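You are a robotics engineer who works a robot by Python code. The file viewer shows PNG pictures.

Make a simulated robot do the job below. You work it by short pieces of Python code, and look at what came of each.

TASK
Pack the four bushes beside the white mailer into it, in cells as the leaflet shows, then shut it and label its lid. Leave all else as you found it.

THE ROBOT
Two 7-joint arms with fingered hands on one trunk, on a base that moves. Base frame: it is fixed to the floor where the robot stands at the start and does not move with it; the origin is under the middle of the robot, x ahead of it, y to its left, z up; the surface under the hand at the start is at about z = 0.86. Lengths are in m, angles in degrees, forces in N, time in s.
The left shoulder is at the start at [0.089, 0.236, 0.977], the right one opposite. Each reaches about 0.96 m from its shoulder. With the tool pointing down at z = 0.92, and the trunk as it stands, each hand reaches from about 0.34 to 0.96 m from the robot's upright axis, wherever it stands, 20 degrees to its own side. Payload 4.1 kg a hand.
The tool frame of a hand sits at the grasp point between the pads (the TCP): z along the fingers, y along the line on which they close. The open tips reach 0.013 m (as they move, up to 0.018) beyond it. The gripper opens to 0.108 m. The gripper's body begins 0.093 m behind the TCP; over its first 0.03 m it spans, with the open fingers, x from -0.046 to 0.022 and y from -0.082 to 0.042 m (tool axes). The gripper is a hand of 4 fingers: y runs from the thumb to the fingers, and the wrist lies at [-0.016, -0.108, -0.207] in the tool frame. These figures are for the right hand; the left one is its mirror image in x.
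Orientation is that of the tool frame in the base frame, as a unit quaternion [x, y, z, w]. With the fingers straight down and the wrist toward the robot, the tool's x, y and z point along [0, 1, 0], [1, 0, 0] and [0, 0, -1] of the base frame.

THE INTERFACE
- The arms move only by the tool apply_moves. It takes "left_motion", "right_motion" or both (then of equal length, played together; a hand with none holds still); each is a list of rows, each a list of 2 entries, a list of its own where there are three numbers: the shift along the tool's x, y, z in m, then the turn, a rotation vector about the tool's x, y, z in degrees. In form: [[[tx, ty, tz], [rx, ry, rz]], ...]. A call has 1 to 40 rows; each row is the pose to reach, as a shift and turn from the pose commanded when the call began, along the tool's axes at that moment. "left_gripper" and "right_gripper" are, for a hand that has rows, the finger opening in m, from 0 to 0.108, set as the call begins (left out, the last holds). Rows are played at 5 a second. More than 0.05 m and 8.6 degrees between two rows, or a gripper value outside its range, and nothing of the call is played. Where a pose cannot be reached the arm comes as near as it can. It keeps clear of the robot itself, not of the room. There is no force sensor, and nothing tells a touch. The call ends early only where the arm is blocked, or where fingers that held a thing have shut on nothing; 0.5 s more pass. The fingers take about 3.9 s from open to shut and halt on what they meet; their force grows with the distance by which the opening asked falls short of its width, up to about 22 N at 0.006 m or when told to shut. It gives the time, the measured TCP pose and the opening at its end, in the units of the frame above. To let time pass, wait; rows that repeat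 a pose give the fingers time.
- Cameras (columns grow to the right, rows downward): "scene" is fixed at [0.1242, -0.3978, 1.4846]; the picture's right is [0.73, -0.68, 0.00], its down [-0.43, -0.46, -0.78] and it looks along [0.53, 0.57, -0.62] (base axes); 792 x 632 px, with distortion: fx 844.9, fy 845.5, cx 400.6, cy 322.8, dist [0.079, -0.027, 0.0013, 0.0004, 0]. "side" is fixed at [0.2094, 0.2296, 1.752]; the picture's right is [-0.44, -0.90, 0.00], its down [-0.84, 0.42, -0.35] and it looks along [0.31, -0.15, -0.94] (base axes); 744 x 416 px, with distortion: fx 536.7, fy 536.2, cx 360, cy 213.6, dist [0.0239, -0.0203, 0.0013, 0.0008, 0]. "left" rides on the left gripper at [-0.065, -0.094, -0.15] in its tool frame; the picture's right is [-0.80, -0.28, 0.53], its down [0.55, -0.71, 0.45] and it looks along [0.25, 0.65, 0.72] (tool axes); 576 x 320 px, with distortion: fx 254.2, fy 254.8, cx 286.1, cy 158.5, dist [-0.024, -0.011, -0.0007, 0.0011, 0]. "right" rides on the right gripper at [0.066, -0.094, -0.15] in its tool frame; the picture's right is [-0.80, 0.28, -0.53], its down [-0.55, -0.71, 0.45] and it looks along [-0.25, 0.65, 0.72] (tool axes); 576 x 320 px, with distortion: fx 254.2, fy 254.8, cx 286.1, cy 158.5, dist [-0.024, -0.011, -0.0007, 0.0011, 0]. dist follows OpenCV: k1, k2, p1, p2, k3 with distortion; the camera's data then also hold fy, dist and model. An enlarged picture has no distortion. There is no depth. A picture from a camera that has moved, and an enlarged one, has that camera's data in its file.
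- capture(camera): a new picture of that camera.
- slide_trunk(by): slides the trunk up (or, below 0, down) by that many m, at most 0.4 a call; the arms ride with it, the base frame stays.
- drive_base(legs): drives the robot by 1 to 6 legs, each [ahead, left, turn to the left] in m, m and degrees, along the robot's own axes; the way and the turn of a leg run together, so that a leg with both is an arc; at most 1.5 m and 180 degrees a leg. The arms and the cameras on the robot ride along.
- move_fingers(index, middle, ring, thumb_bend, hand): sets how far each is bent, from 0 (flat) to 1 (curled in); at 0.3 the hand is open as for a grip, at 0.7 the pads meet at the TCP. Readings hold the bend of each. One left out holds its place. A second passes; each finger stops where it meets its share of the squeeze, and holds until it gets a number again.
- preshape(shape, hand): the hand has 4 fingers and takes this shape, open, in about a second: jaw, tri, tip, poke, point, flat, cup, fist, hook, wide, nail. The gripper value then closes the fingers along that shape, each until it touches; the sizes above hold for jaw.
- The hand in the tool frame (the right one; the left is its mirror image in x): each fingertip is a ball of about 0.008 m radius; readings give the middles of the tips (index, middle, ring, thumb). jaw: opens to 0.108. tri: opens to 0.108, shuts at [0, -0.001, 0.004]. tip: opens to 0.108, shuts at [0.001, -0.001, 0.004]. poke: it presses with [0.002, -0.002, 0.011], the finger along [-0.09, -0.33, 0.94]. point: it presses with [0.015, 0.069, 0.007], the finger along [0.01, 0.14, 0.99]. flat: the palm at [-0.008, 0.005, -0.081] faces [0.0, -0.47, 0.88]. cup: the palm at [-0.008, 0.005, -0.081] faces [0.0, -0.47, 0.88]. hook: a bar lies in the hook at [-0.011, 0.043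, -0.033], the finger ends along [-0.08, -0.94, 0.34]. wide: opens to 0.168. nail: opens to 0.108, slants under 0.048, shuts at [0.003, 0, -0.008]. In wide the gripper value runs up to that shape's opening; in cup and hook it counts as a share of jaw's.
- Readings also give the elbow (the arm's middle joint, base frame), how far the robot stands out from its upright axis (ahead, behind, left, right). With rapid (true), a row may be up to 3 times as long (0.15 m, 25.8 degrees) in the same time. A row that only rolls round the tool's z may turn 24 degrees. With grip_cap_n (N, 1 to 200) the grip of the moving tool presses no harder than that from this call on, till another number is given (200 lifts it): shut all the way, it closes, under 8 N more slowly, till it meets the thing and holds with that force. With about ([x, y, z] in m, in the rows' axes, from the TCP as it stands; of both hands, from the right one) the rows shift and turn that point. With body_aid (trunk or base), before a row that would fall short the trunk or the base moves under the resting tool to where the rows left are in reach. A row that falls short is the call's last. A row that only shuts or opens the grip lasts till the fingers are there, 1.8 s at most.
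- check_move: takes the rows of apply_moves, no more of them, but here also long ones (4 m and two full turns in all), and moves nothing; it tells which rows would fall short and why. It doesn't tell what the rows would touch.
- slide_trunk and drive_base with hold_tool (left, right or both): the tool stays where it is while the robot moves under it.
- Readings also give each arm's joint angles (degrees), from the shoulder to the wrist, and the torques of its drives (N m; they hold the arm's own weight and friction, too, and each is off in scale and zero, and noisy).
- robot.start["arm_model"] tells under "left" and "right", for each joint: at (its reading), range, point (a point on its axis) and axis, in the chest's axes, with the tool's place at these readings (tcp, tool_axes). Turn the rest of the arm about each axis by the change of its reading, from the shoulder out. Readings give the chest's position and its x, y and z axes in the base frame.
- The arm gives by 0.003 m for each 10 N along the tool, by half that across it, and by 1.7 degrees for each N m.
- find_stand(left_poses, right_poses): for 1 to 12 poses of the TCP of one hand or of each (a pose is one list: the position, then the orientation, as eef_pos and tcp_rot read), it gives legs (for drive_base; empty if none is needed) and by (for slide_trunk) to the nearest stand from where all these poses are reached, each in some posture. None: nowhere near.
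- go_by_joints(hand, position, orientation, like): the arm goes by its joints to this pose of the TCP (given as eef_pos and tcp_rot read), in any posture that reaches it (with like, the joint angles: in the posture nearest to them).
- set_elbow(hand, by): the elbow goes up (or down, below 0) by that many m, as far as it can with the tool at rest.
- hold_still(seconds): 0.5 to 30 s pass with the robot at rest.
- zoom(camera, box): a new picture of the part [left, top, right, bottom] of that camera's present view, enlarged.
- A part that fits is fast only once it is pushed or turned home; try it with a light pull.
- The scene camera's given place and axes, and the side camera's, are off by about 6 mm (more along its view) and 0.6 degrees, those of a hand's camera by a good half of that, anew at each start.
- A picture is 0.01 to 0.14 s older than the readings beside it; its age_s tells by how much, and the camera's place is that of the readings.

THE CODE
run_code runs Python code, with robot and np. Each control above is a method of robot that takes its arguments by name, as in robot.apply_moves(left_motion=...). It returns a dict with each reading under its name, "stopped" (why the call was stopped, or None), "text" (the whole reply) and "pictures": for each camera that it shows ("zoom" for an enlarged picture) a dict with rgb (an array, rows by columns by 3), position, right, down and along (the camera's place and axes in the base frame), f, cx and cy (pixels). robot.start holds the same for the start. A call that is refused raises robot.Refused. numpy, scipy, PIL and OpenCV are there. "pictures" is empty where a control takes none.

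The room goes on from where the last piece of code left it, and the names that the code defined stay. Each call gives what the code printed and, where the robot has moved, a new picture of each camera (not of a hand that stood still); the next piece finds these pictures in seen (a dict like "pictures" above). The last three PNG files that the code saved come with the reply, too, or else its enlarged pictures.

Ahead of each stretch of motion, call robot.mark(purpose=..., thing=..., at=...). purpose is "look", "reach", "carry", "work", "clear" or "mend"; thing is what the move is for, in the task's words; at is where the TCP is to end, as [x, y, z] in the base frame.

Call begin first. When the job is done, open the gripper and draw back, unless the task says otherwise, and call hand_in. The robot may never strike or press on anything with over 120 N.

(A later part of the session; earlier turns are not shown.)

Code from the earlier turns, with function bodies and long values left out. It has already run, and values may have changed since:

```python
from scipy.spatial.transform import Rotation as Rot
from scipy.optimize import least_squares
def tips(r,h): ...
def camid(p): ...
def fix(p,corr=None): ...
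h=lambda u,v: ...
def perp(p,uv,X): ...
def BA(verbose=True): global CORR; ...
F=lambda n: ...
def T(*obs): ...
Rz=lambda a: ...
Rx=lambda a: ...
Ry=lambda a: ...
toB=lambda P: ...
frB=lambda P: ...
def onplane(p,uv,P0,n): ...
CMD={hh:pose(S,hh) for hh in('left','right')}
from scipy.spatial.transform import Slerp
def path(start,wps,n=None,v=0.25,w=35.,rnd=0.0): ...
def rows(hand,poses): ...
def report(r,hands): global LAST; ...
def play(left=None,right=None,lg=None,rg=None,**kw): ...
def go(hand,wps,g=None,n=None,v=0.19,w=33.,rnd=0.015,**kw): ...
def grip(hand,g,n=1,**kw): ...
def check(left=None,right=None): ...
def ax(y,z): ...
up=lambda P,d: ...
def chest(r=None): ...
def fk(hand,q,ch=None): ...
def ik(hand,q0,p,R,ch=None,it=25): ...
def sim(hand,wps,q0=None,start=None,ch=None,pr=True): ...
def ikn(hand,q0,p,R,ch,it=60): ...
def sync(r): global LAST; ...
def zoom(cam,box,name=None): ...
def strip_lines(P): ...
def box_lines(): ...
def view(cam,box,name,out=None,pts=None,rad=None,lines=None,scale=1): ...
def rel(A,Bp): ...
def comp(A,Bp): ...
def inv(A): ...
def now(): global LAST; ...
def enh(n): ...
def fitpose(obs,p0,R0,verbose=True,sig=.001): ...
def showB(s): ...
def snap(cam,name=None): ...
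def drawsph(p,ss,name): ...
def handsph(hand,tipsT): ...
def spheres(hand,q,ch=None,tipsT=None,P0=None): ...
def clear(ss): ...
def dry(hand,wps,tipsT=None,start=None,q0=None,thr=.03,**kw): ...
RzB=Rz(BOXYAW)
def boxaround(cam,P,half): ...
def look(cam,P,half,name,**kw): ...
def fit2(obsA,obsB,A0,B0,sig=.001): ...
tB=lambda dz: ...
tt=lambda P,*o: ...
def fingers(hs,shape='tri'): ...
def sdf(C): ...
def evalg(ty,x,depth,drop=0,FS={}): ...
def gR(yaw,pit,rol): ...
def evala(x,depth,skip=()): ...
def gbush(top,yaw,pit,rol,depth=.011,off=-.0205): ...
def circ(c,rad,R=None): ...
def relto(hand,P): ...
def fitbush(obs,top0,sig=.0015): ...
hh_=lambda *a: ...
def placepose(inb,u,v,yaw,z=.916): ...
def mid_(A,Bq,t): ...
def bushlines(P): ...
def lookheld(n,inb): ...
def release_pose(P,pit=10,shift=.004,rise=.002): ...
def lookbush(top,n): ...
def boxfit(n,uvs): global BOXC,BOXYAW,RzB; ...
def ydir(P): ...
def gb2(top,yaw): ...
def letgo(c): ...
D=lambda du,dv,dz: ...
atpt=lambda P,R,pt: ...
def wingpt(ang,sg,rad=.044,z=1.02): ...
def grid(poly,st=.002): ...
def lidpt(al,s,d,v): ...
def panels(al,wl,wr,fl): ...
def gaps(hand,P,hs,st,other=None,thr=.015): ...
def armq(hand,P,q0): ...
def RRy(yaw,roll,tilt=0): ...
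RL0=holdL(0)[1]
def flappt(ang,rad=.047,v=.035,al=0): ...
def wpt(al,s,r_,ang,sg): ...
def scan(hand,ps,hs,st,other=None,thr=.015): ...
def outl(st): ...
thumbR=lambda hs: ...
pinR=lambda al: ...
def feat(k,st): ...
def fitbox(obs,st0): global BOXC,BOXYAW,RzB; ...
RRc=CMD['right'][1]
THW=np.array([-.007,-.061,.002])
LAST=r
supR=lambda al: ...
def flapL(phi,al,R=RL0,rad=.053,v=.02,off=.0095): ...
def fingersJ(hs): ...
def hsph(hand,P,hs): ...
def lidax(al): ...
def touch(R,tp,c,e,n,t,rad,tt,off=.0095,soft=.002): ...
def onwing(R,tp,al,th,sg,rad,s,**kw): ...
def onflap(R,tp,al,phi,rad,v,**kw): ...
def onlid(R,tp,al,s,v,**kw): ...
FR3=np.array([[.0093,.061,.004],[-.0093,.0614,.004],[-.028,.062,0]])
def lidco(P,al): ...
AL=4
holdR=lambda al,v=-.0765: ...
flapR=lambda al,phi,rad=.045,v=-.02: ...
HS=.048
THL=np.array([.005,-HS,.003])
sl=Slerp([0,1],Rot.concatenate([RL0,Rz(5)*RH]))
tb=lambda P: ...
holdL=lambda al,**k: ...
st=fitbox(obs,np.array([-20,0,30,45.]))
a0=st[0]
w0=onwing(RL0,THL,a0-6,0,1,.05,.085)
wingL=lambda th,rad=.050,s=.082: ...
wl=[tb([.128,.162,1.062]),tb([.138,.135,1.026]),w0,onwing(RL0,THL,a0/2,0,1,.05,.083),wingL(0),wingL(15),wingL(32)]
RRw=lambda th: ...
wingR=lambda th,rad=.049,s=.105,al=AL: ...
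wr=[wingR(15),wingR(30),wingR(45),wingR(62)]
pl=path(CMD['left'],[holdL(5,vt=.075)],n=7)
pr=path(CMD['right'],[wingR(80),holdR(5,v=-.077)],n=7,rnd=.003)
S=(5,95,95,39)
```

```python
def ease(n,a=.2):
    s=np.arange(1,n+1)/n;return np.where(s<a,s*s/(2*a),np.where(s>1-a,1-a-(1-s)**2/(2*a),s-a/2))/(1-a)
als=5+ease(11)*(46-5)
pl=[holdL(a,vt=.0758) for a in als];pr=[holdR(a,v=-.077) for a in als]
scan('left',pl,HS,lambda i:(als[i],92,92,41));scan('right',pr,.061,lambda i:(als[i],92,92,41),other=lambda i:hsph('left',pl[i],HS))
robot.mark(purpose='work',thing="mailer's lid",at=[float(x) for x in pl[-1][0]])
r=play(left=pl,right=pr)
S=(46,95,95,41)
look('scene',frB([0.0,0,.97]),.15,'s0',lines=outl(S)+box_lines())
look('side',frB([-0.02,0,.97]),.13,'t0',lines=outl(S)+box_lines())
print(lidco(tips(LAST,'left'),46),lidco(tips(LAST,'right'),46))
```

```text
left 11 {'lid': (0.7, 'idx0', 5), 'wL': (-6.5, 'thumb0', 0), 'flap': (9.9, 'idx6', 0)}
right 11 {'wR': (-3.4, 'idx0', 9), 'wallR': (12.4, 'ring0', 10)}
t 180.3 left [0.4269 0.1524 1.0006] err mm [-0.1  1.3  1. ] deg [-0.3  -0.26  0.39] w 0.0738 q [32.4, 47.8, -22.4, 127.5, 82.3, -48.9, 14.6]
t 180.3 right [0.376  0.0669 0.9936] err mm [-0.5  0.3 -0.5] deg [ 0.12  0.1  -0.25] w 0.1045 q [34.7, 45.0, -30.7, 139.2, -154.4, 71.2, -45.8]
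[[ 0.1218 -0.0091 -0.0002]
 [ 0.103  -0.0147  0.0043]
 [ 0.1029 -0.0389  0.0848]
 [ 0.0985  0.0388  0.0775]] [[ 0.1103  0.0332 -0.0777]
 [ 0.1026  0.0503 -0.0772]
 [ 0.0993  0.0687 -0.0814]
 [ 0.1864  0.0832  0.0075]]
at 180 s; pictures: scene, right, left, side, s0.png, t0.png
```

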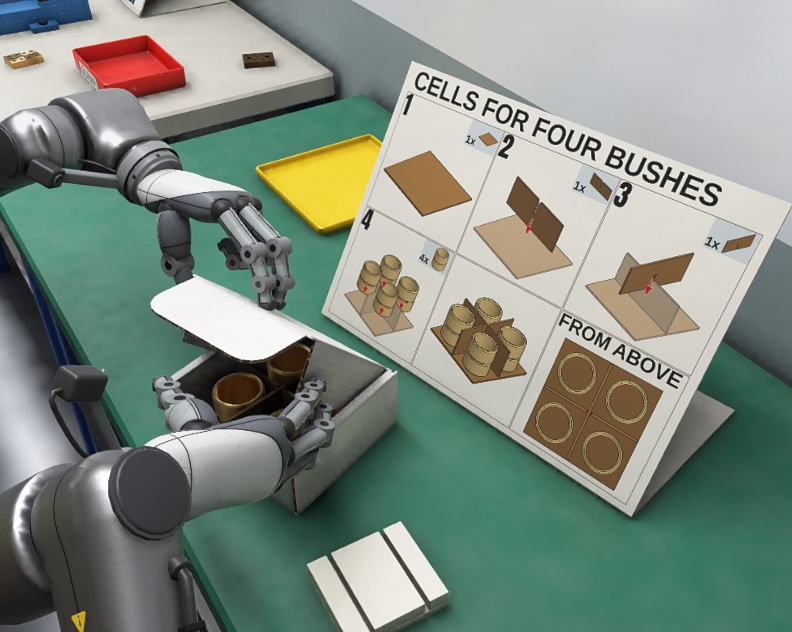

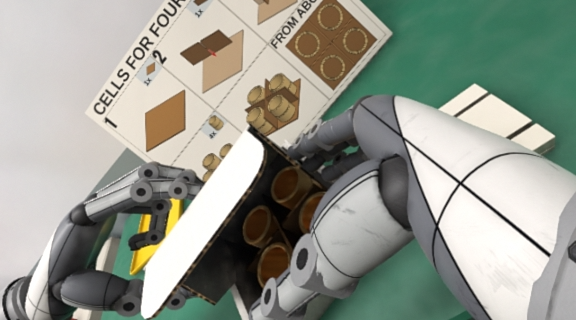

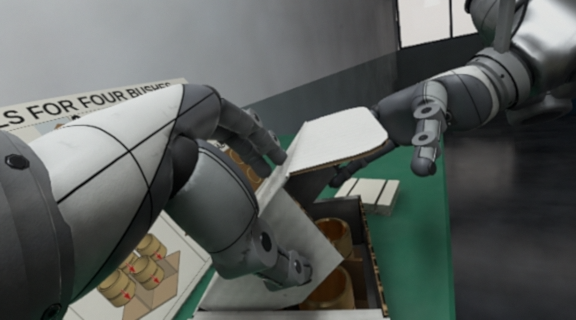

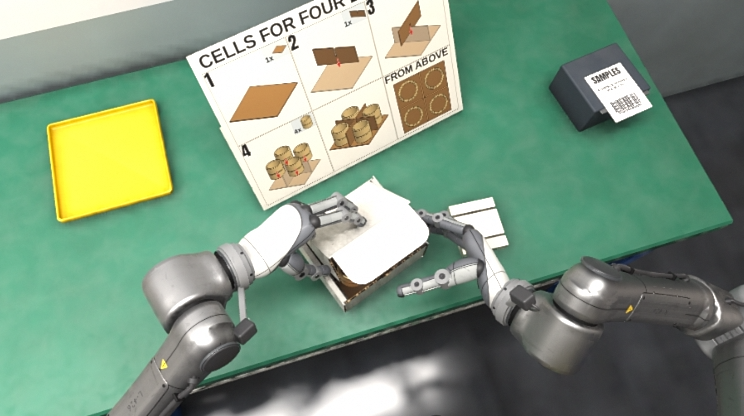

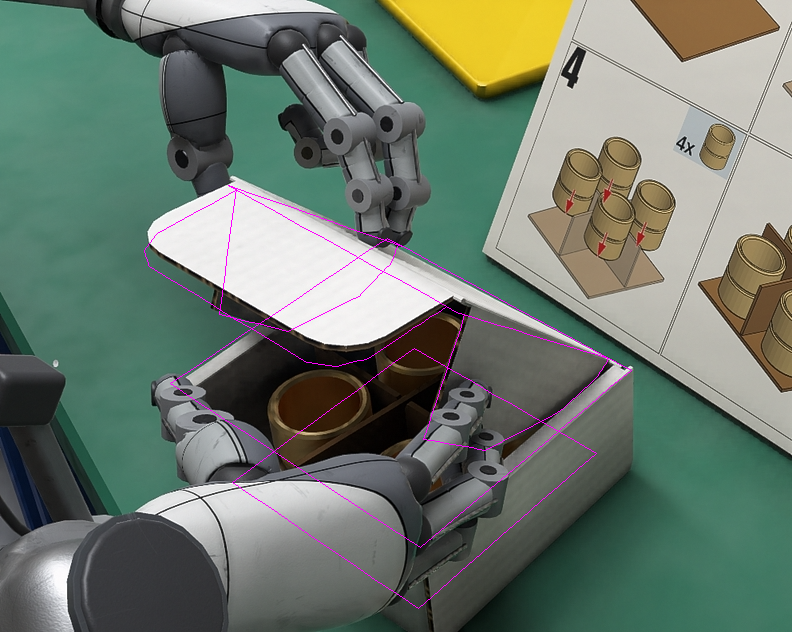

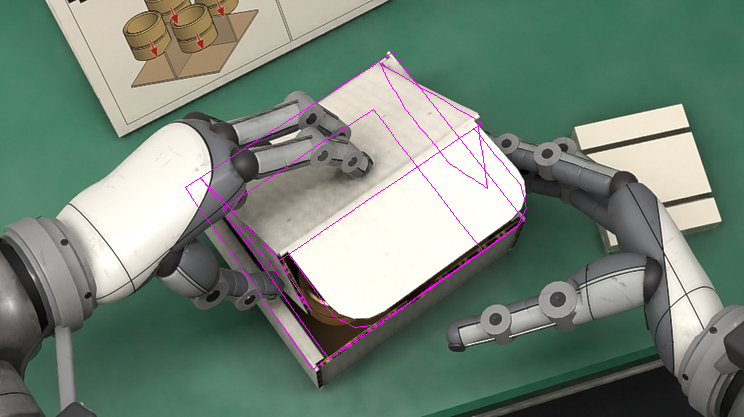

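```python
look('scene',frB([0.0,-.04,.97]),.11,'s1',scale=2)
look('side',frB([-0.01,0.0,.97]),.11,'t1',scale=2)
look('left',frB([0.01,.075,.94]),.06,'a1',scale=2)
RLp=RzB*ax(np.array([.35,-.935,-.04])/np.linalg.norm([.35,-.935,-.04]),np.array([-.22,-.04,-.97]))
print((RzB.inv()*RLp).as_matrix().T.round(2))
slp=Slerp([0,1],Rot.concatenate([CMD['left'][1],RLp]))
FL2=np.array(LAST['left_fingertips'])[:2]
topL=lambda al,s=.121:onlid(slp(np.clip((al-46)/32,0,1)),FL2,al,s,0.)
print(topL(46)[0]-CMD['left'][0])
for a in (50,55,60,67,78,90): print(a,gaps('left',topL(a),HS,(a,89,89,100),other=hsph('right',flapR(min(a,67),110,.042),.061),thr=.03))
sim('left',[topL(60),topL(78),topL(90)]);
```

```text
[[ 0.91  0.35 -0.22]
 [ 0.35 -0.94 -0.04]
 [-0.22 -0.04 -0.97]]
[0.0001 0.0018 0.0018]
50 {'lid': (2.5, 'idx0'), 'wL': (-2.1, 'thumb0'), 'flap': (12.5, 'idx0')}
55 {'lid': (2.3, 'idx0'), 'wL': (1.6, 'thumb0'), 'flap': (11.8, 'idx0')}
60 {'lid': (2.1, 'idx0'), 'wL': (5.2, 'thumb0'), 'flap': (10.9, 'idx0')}
67 {'lid': (1.7, 'idx0'), 'wL': (10.6, 'thumb0'), 'flap': (9.3, 'idx0')}
78 {'lid': (0.5, 'mid0'), 'wL': (17.3, 'thumb0'), 'flap': (7.0, 'idx0'), 'other': (16.7, 'idx0')}
90 {'lid': (0.2, 'mid0'), 'wL': (24.9, 'thumb0'), 'flap': (5.8, 'idx0'), 'wallF': (8.6, 'idx0'), 'wallL': (14.0, 'thumb0'), 'other': (1.6, 'idx0')}
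left [0.404 0.154 0.992] [ 40.  50. -29. 131.  75. -61.  28.] err 0.0001 elbow [0.28 0.62 0.99] wrist [0.41 0.33 1.14]
left [0.382 0.152 0.973] [ 53.  49. -40. 132.  72. -78.  39.] err 0.0001 elbow [0.33 0.58 1.04] wrist [0.39 0.27 1.18]
left [0.371 0.15  0.95 ] [ 50.  48. -42. 134.  68. -78.  40.] err 0.0 elbow [0.32 0.58 1.02] wrist [0.38 0.27 1.15]
at 180 s; pictures: s1.png, t1.png, a1.png
```

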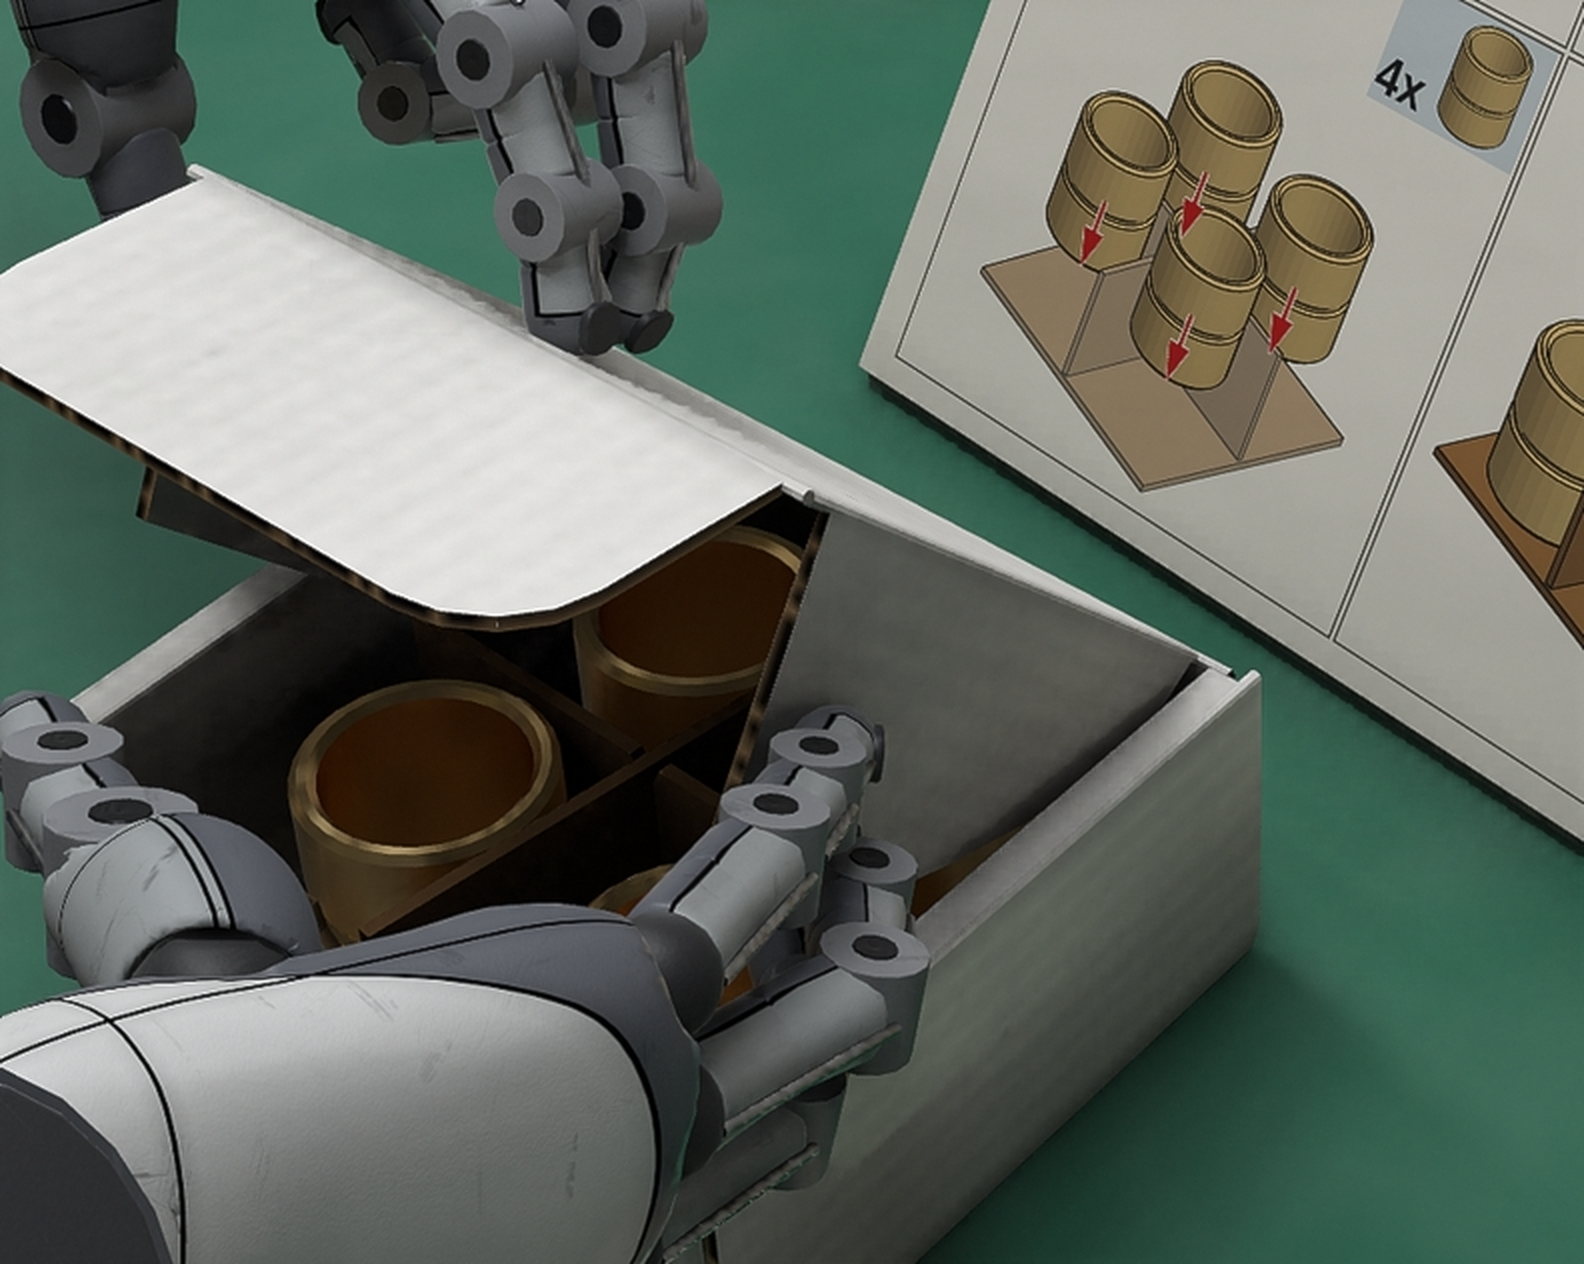

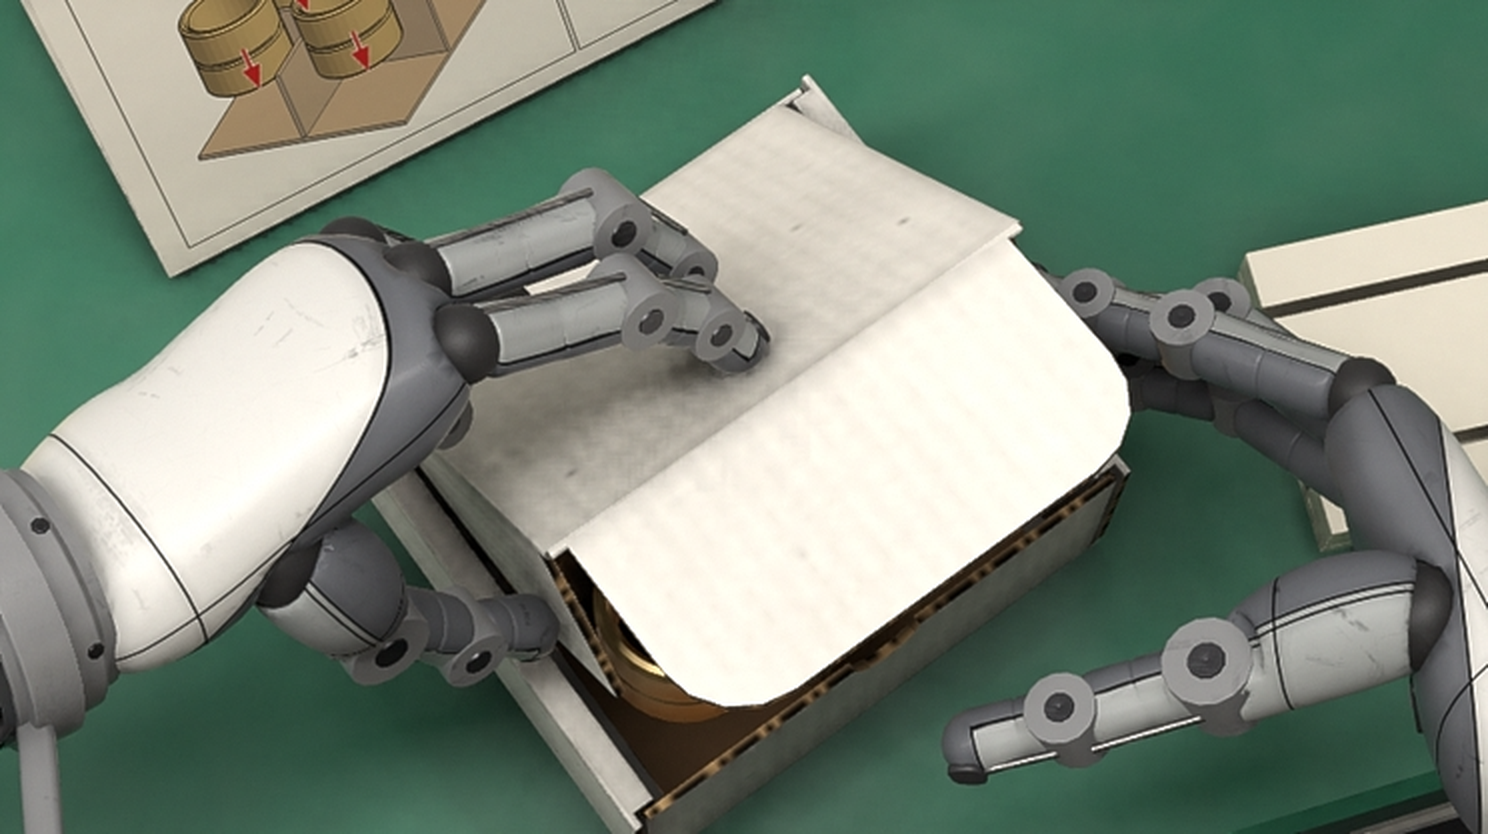

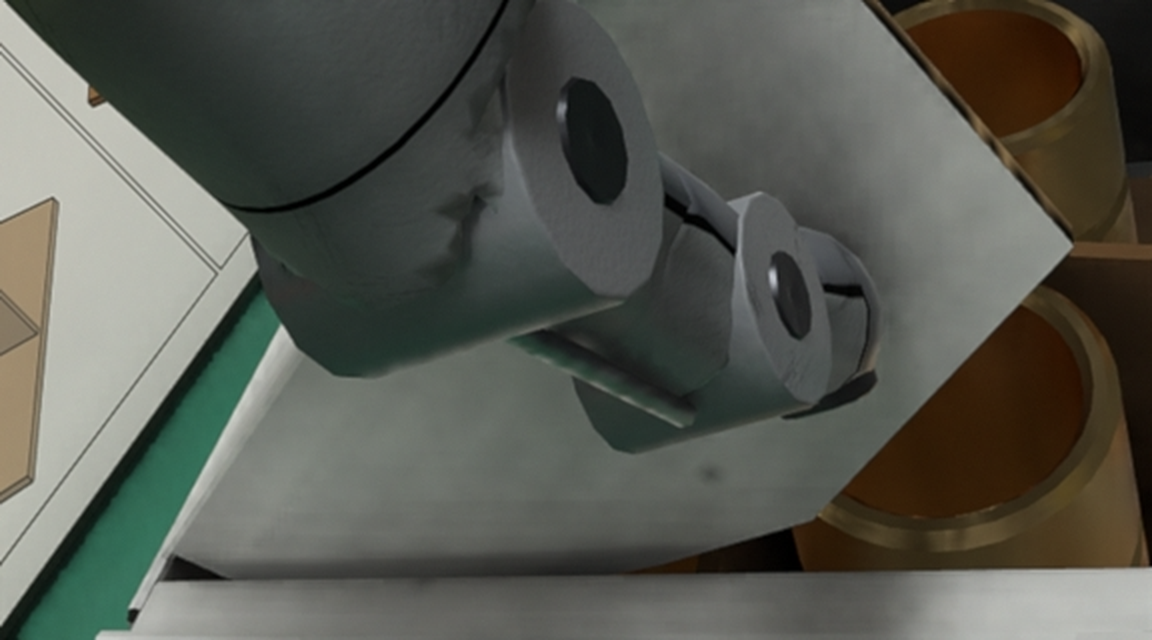

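```python
obs=[('t1',h(1021,226),'TR'),('t1',h(548,555),'TL'),('t1',h(809,75),'BR'),('t1',h(1131,470),'FR'),('t1',h(634,820),'FL'),('t1',h(1104,456),'fR'),('t1',h(775,703),'fL'),
     ('s1',h(808,496),'TR'),('s1',h(190,170),'TL'),('s1',h(1260,673),'BR'),('s1',h(430,612),'fR')]
st=fitbox(obs,np.array([44,95,95,39.]))
tr=lambda P:atpt(np.array(P),RRc,THW)
wr=[tr([-.120,-.016,1.025]),tr([-.108,-.02,1.062]),flapR(44.5,28,.046),flapR(44.5,42,.045),flapR(45,60,.044),flapR(47,80,.043),flapR(51,98,.042),flapR(58,112,.042)]
scan('right',path(CMD['right'],wr[:3],n=40,rnd=.005)[8:],.061,(44,88,88,st[3]),other=hsph('left',CMD['left'],HS),thr=.025)
pr=path(CMD['right'],wr,v=.09,rnd=.005);n=len(pr)
# lid angle that goes with each right pose
def al_of(P):
    t=toB(P[0]+P[1].apply(THW));return least_squares(lambda x:(toB((lambda Q:Q[0]+Q[1].apply(THW))(flapR(x[0],x[1],.0425)))-t)[[0,2]]*1000,[50,90]).x
aa=np.array([al_of(P) for P in pr[-6:]]);print(n,aa.round(1))
pl=[CMD['left']]*(n-6)+[topL(max(47,a+2.5)) for a in aa[:,0]]
robot.mark(purpose='work',thing="mailer's tuck flap",at=[float(x) for x in wr[-1][0]])
r=play(left=pl,right=pr)
S=(58,89,89,110)
look('scene',frB([-0.04,0,.96]),.11,'s0',lines=outl(S)+box_lines())
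look('side',frB([-0.04,0,.96]),.10,'t0',lines=outl(S)+box_lines())
look('left',frB([-0.06,.05,.95]),.06,'a1',scale=2)
print(lidco(tips(LAST,'left'),58),toB(tips(LAST,'right')))
```

```text
box [0.447  0.1151 0.    ] 9.68 lid,wL,wR,flap [44.3 95.  95.  39.1] res [0.5 0.3 0.3 1.2 1.5 1.3 1.4 0.4 0.8 0.1 1.6]
right 32 {'wR': (6.8, 'mid0', 0), 'flap': (7.9, 'thumb0', 29), 'lid': (22.0, 'idx0', 10)}
16 [[ 46.   69. ]
 [ 47.8  84.9]
 [ 50.9  98.3]
 [ 54.5 106.5]
 [ 56.9 110.7]
 [ 57.8 112. ]]
t 184.0 left [0.405  0.1553 0.9926] err mm [0.1 2.  1.1] deg [-0.18 -0.14  0.05] w 0.0778 q [40.7, 50.5, -29.4, 131.5, 75.0, -61.3, 28.2]
t 184.0 right [0.4353 0.0477 0.9604] err mm [-1.1 -0.1  1.2] deg [0.22 0.11 0.25] w 0.1057 q [34.2, 45.2, -32.8, 126.3, -153.5, 58.2, -50.7]
[[ 0.1243 -0.0072  0.0003]
 [ 0.1064 -0.0113  0.004 ]
 [ 0.1138 -0.0501  0.0816]
 [ 0.1229  0.0265  0.0891]] [[ 0.0218 -0.1014  0.9528]
 [ 0.0164 -0.1057  0.9347]
 [ 0.0071 -0.1089  0.9188]
 [-0.0665 -0.0199  0.969 ]]
at 184 s; pictures: scene, right, left, side, s0.png, t0.png, a1.png
```

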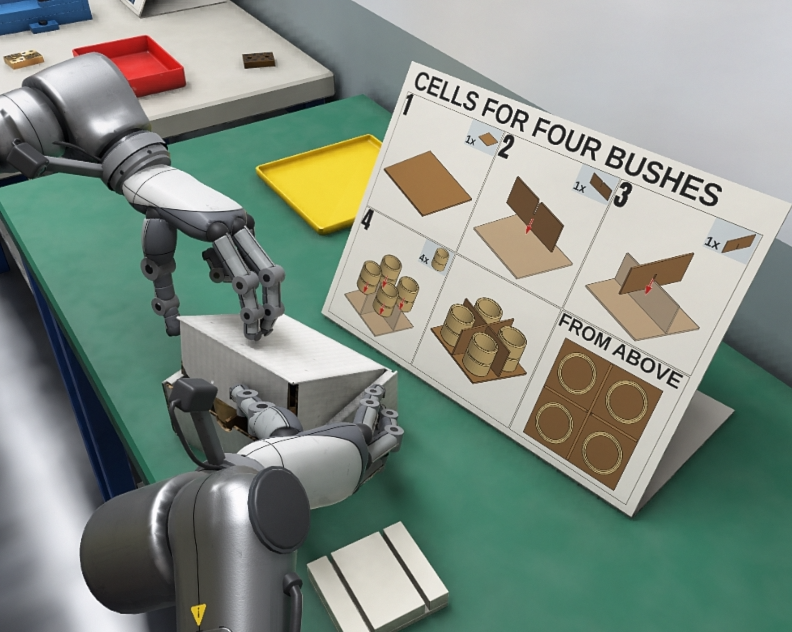

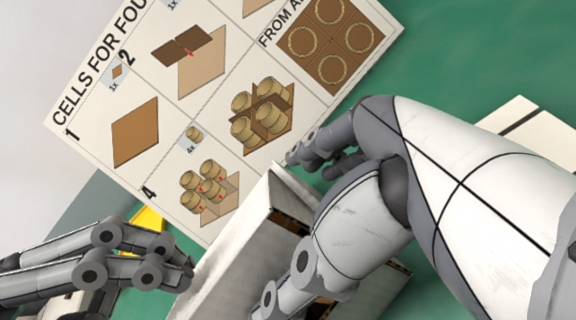

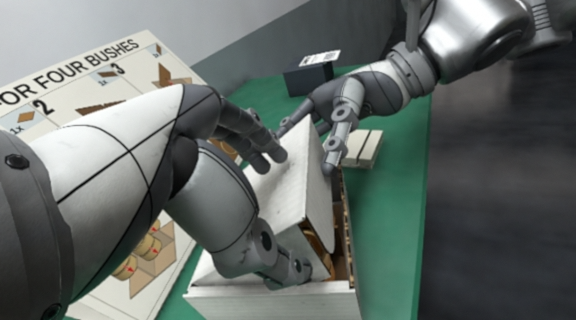

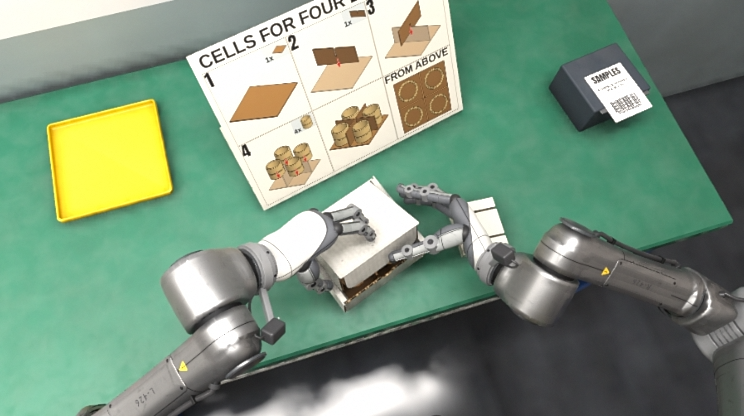

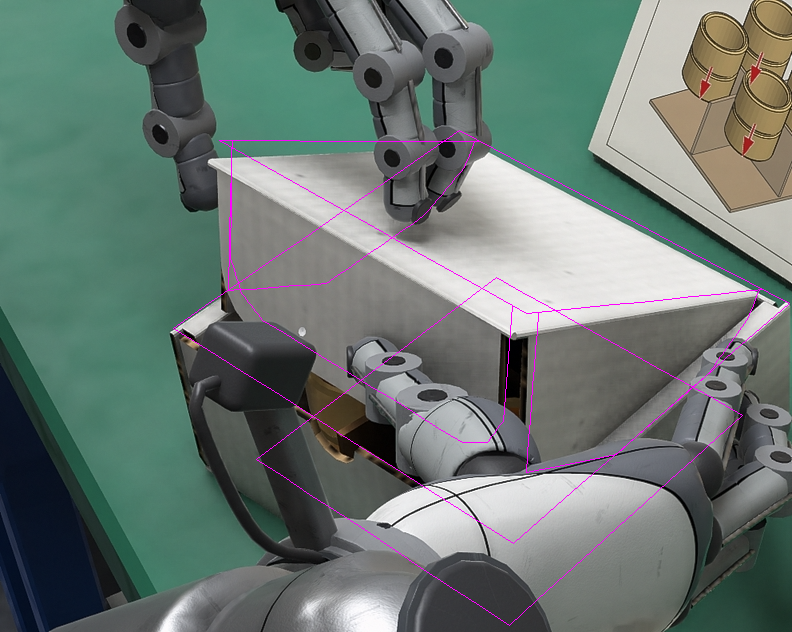

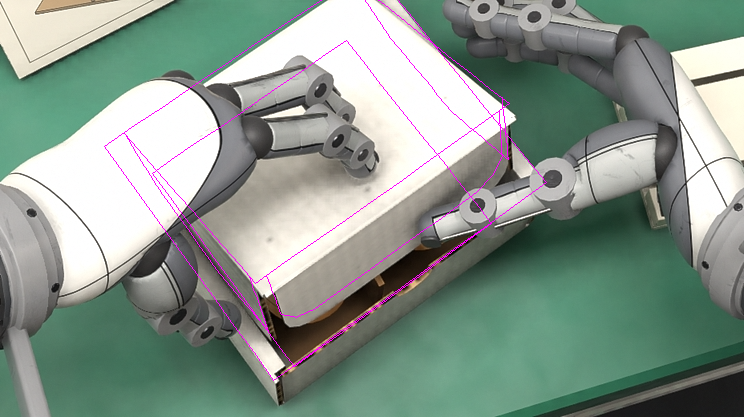

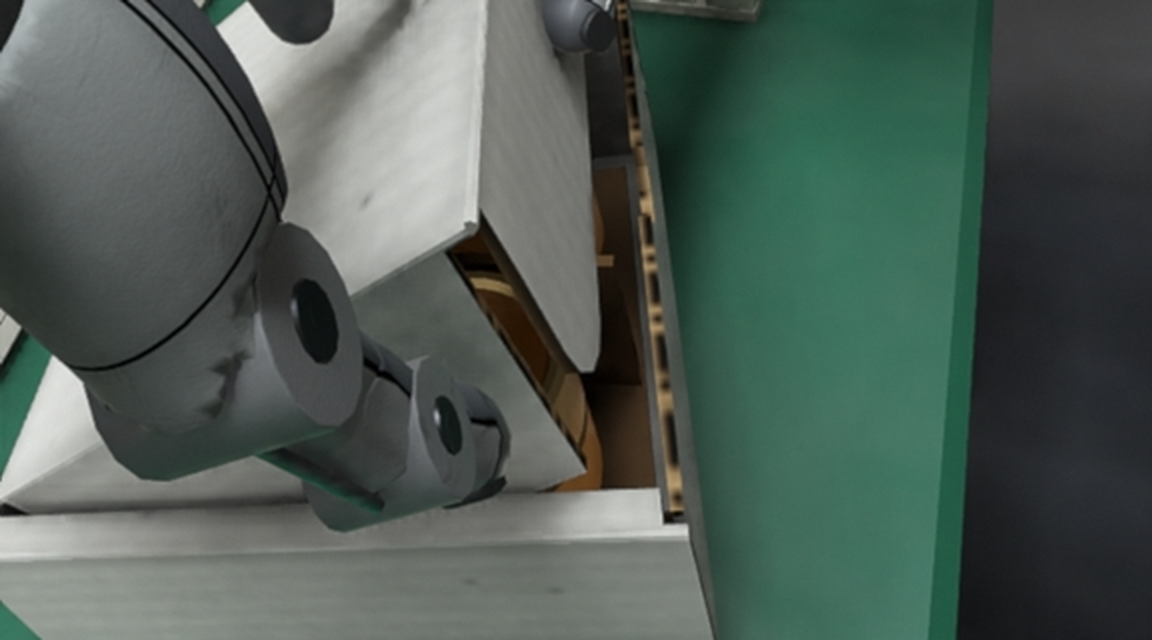

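```python
als=60.5+ease(5)*(68-60.5)
pl=[topL(a+1.,.123) for a in als];pr=path(CMD['right'],[flapR(68,107,.036)],n=5)
print(gaps('right',pr[-1],.061,(68,89,89,106),other=hsph('left',pl[-1],HS),thr=.04))
r=play(left=pl,right=pr)
S=(68,89,89,106)
look('scene',frB([-0.04,0,.96]),.11,'s0',lines=outl(S)+box_lines())
look('side',frB([-0.05,0,.95]),.08,'t1',scale=2)
look('left',frB([-0.06,.05,.95]),.06,'a1',scale=2)
print(lidco(tips(LAST,'left'),68),toB(tips(LAST,'right')))
```

```text
{'lid': (23.7, 'thumb5'), 'wR': (23.0, 'idx0'), 'flap': (-1.7, 'thumb0'), 'wallF': (10.7, 'thumb0'), 'wallR': (13.2, 'idx0'), 'table': (32.2, 'ring0'), 'other': (32.9, 'thumb0')}
t 185.7 left [0.391  0.1518 0.9858] err mm [ 0.1 -0.3  1.7] deg [-0.11 -0.2   0.11] w 0.0779 q [46.8, 50.3, -34.5, 133.2, 72.7, -69.9, 35.1]
t 185.7 right [0.4279 0.0468 0.9429] err mm [-1.5  0.2  0.9] deg [-0.    0.    0.23] w 0.1079 q [31.7, 45.1, -33.4, 126.8, -155.9, 56.8, -50.6]
[[ 0.1293 -0.0097 -0.0032]
 [ 0.1106 -0.0118  0.0027]
 [ 0.1176 -0.0624  0.0732]
 [ 0.1393  0.0099  0.0902]] [[ 0.0143 -0.1011  0.9355]
 [ 0.009  -0.1054  0.9174]
 [-0.0003 -0.1087  0.9015]
 [-0.0718 -0.0215  0.9515]]
at 186 s; pictures: scene, right, left, side, s0.png, t1.png, a1.png
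```

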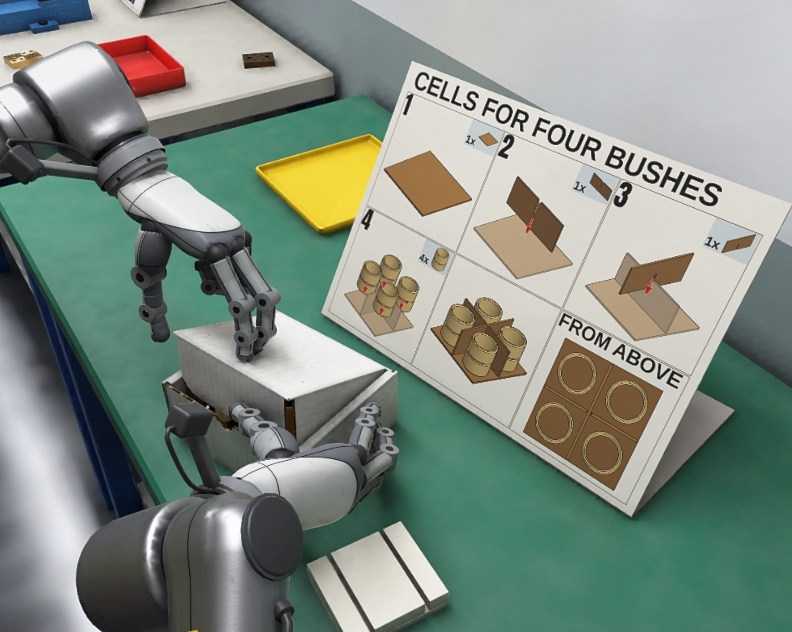

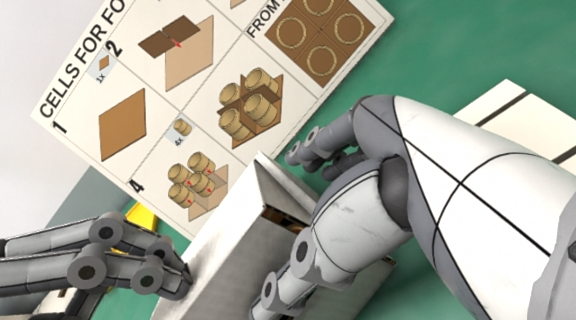

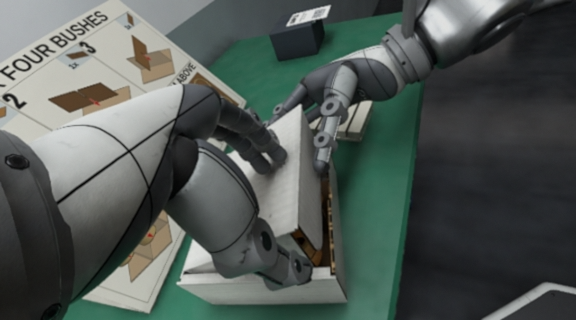

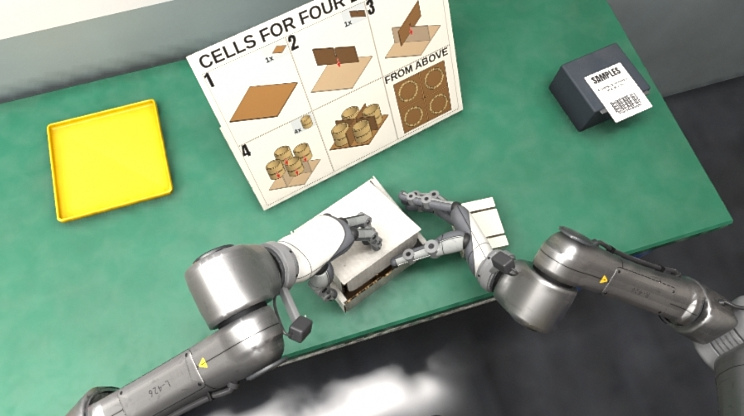

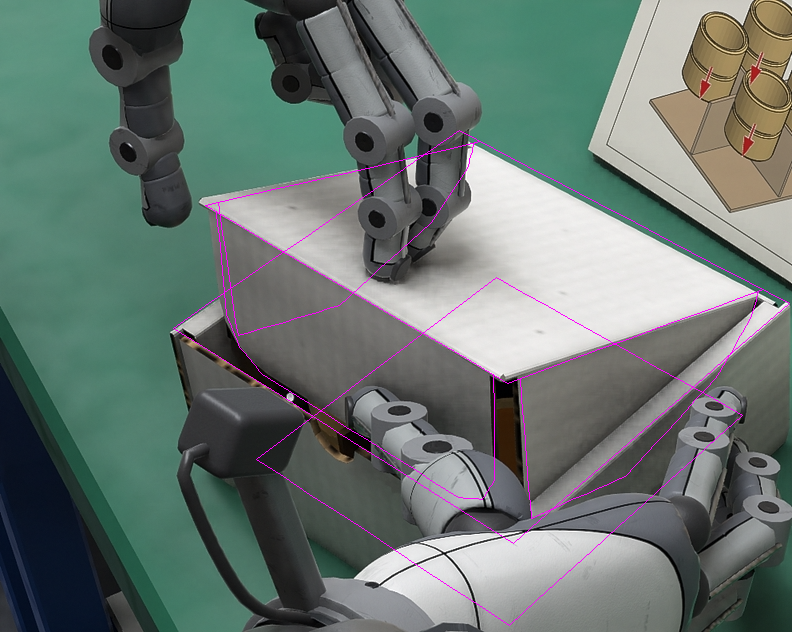

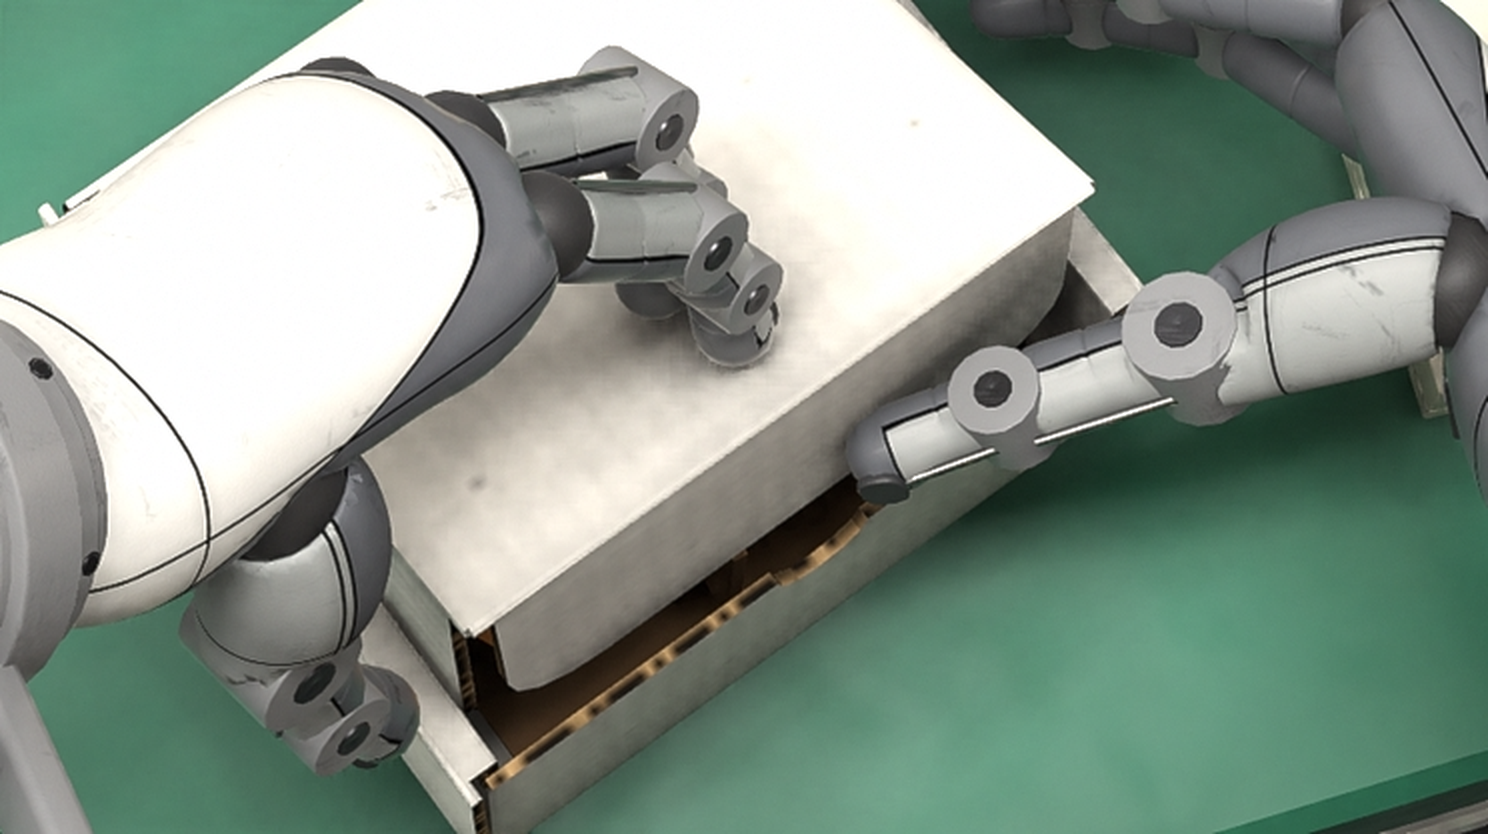

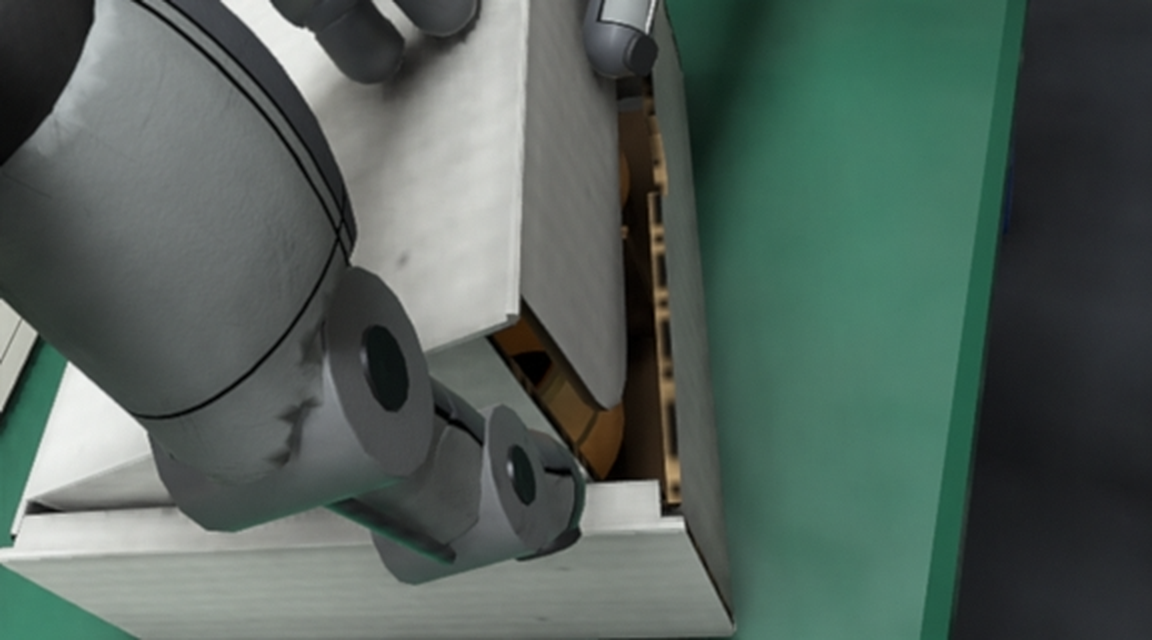

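```python
look('side',[.49,-.415,.93],.08,'dl',scale=2)
look('left',[.48,-.415,.92],.09,'dm',scale=2)
```

```text
at 186 s; pictures: dl.png, dm.png
```

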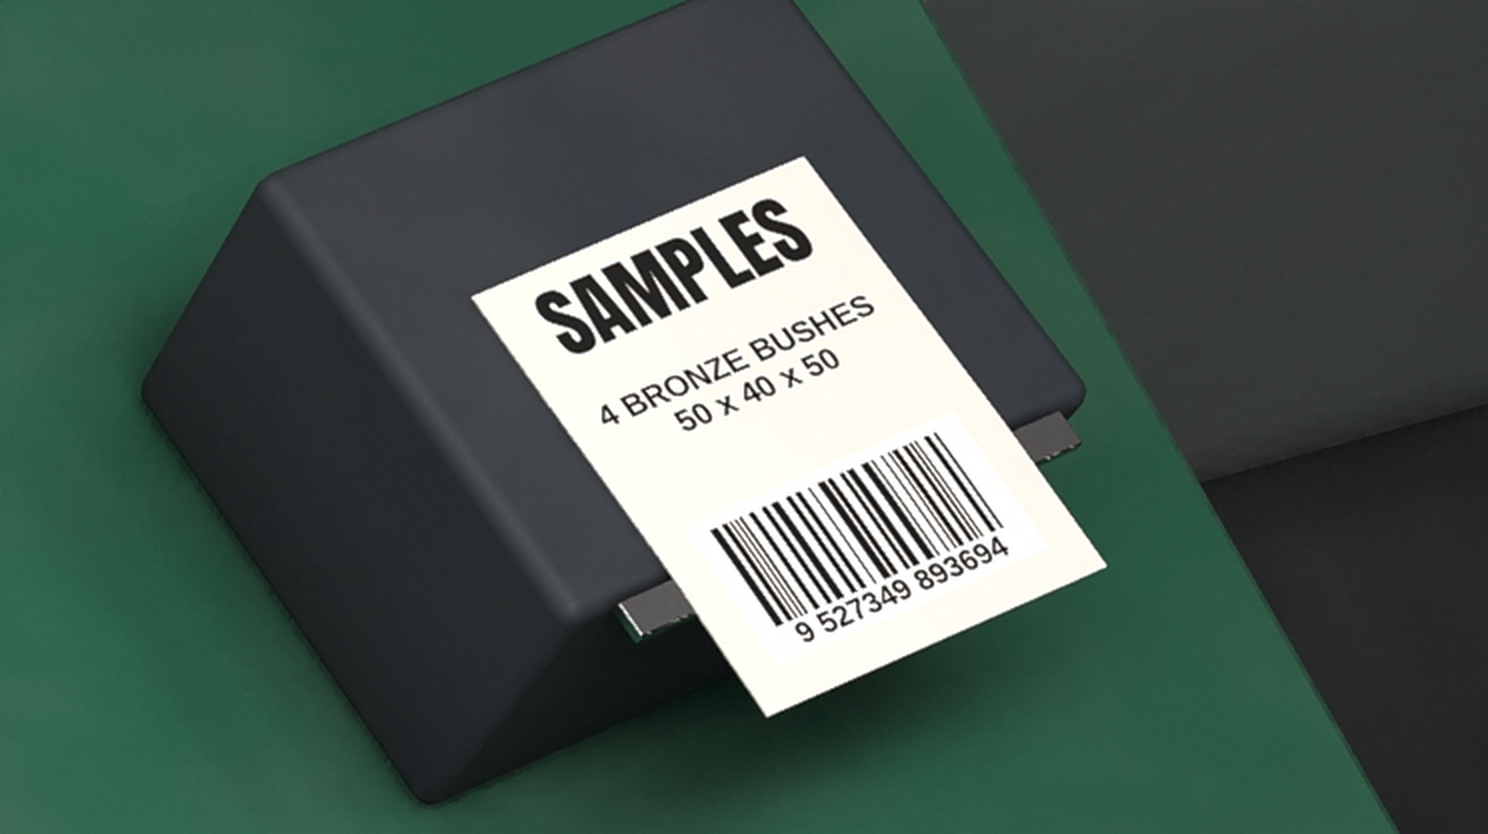

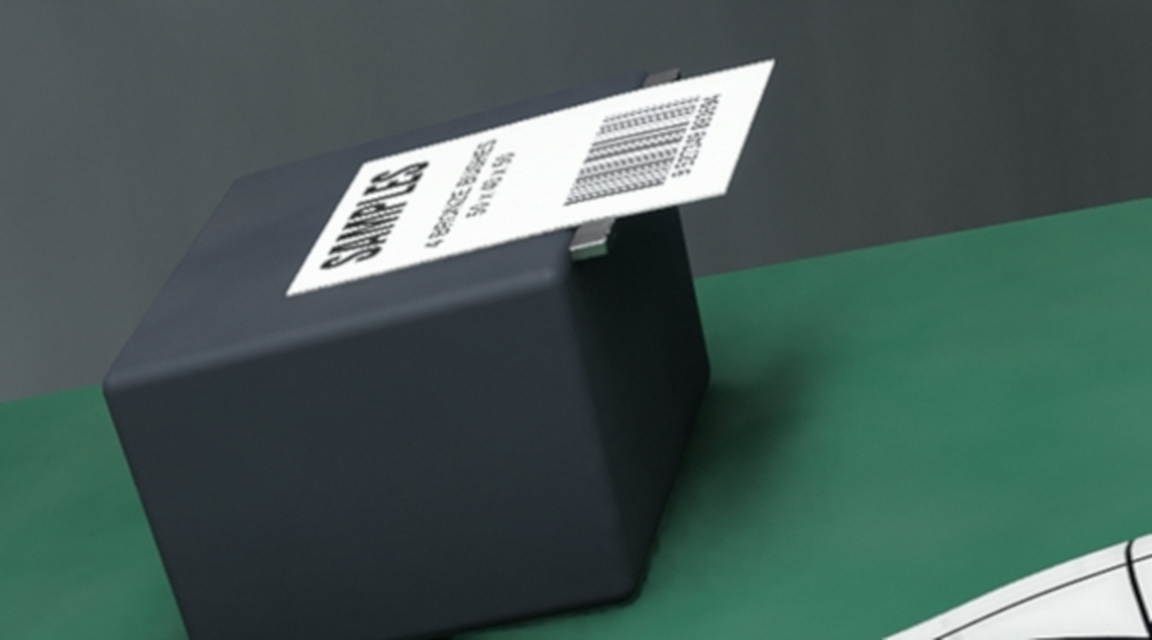

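```python
prs={'fl':((767,717),(724,193)),'fr':((1107,566),(775,59)),'bl':((471,297),(286,295)),'br':((804,156),(364,163)),'barL':((641,637),(606,248)),'barR':((1081,440),(680,69)),'baseFL':((428,803),(637,600)),'topBL':((268,181),(106,382))}
LB={}
for k,(a,b) in prs.items():
    LB[k]=T(('dl',h(*a)),('dm',h(*b)));print(k,LB[k])
```

```text
fl (array([ 0.4362, -0.3758,  0.9366]), array([0.002, 0.002]))
fr (array([ 0.4341, -0.4516,  0.9374]), array([0.0021, 0.0021]))
bl (array([ 0.536 , -0.3781,  0.9383]), array([0.0018, 0.0018]))
br (array([ 0.534 , -0.4541,  0.9388]), array([0.0021, 0.0021]))
barL (array([ 0.4609, -0.3659,  0.9351]), array([0.0017, 0.0017]))
barR (array([ 0.4583, -0.4643,  0.9372]), array([0.0017, 0.0017]))
baseFL (array([ 0.4701, -0.3581,  0.8625]), array([0.0012, 0.0012]))
topBL (array([ 0.5764, -0.3598,  0.9359]), array([0.0017, 0.0017]))
at 186 s; pictures: none, as the robot has not moved
```

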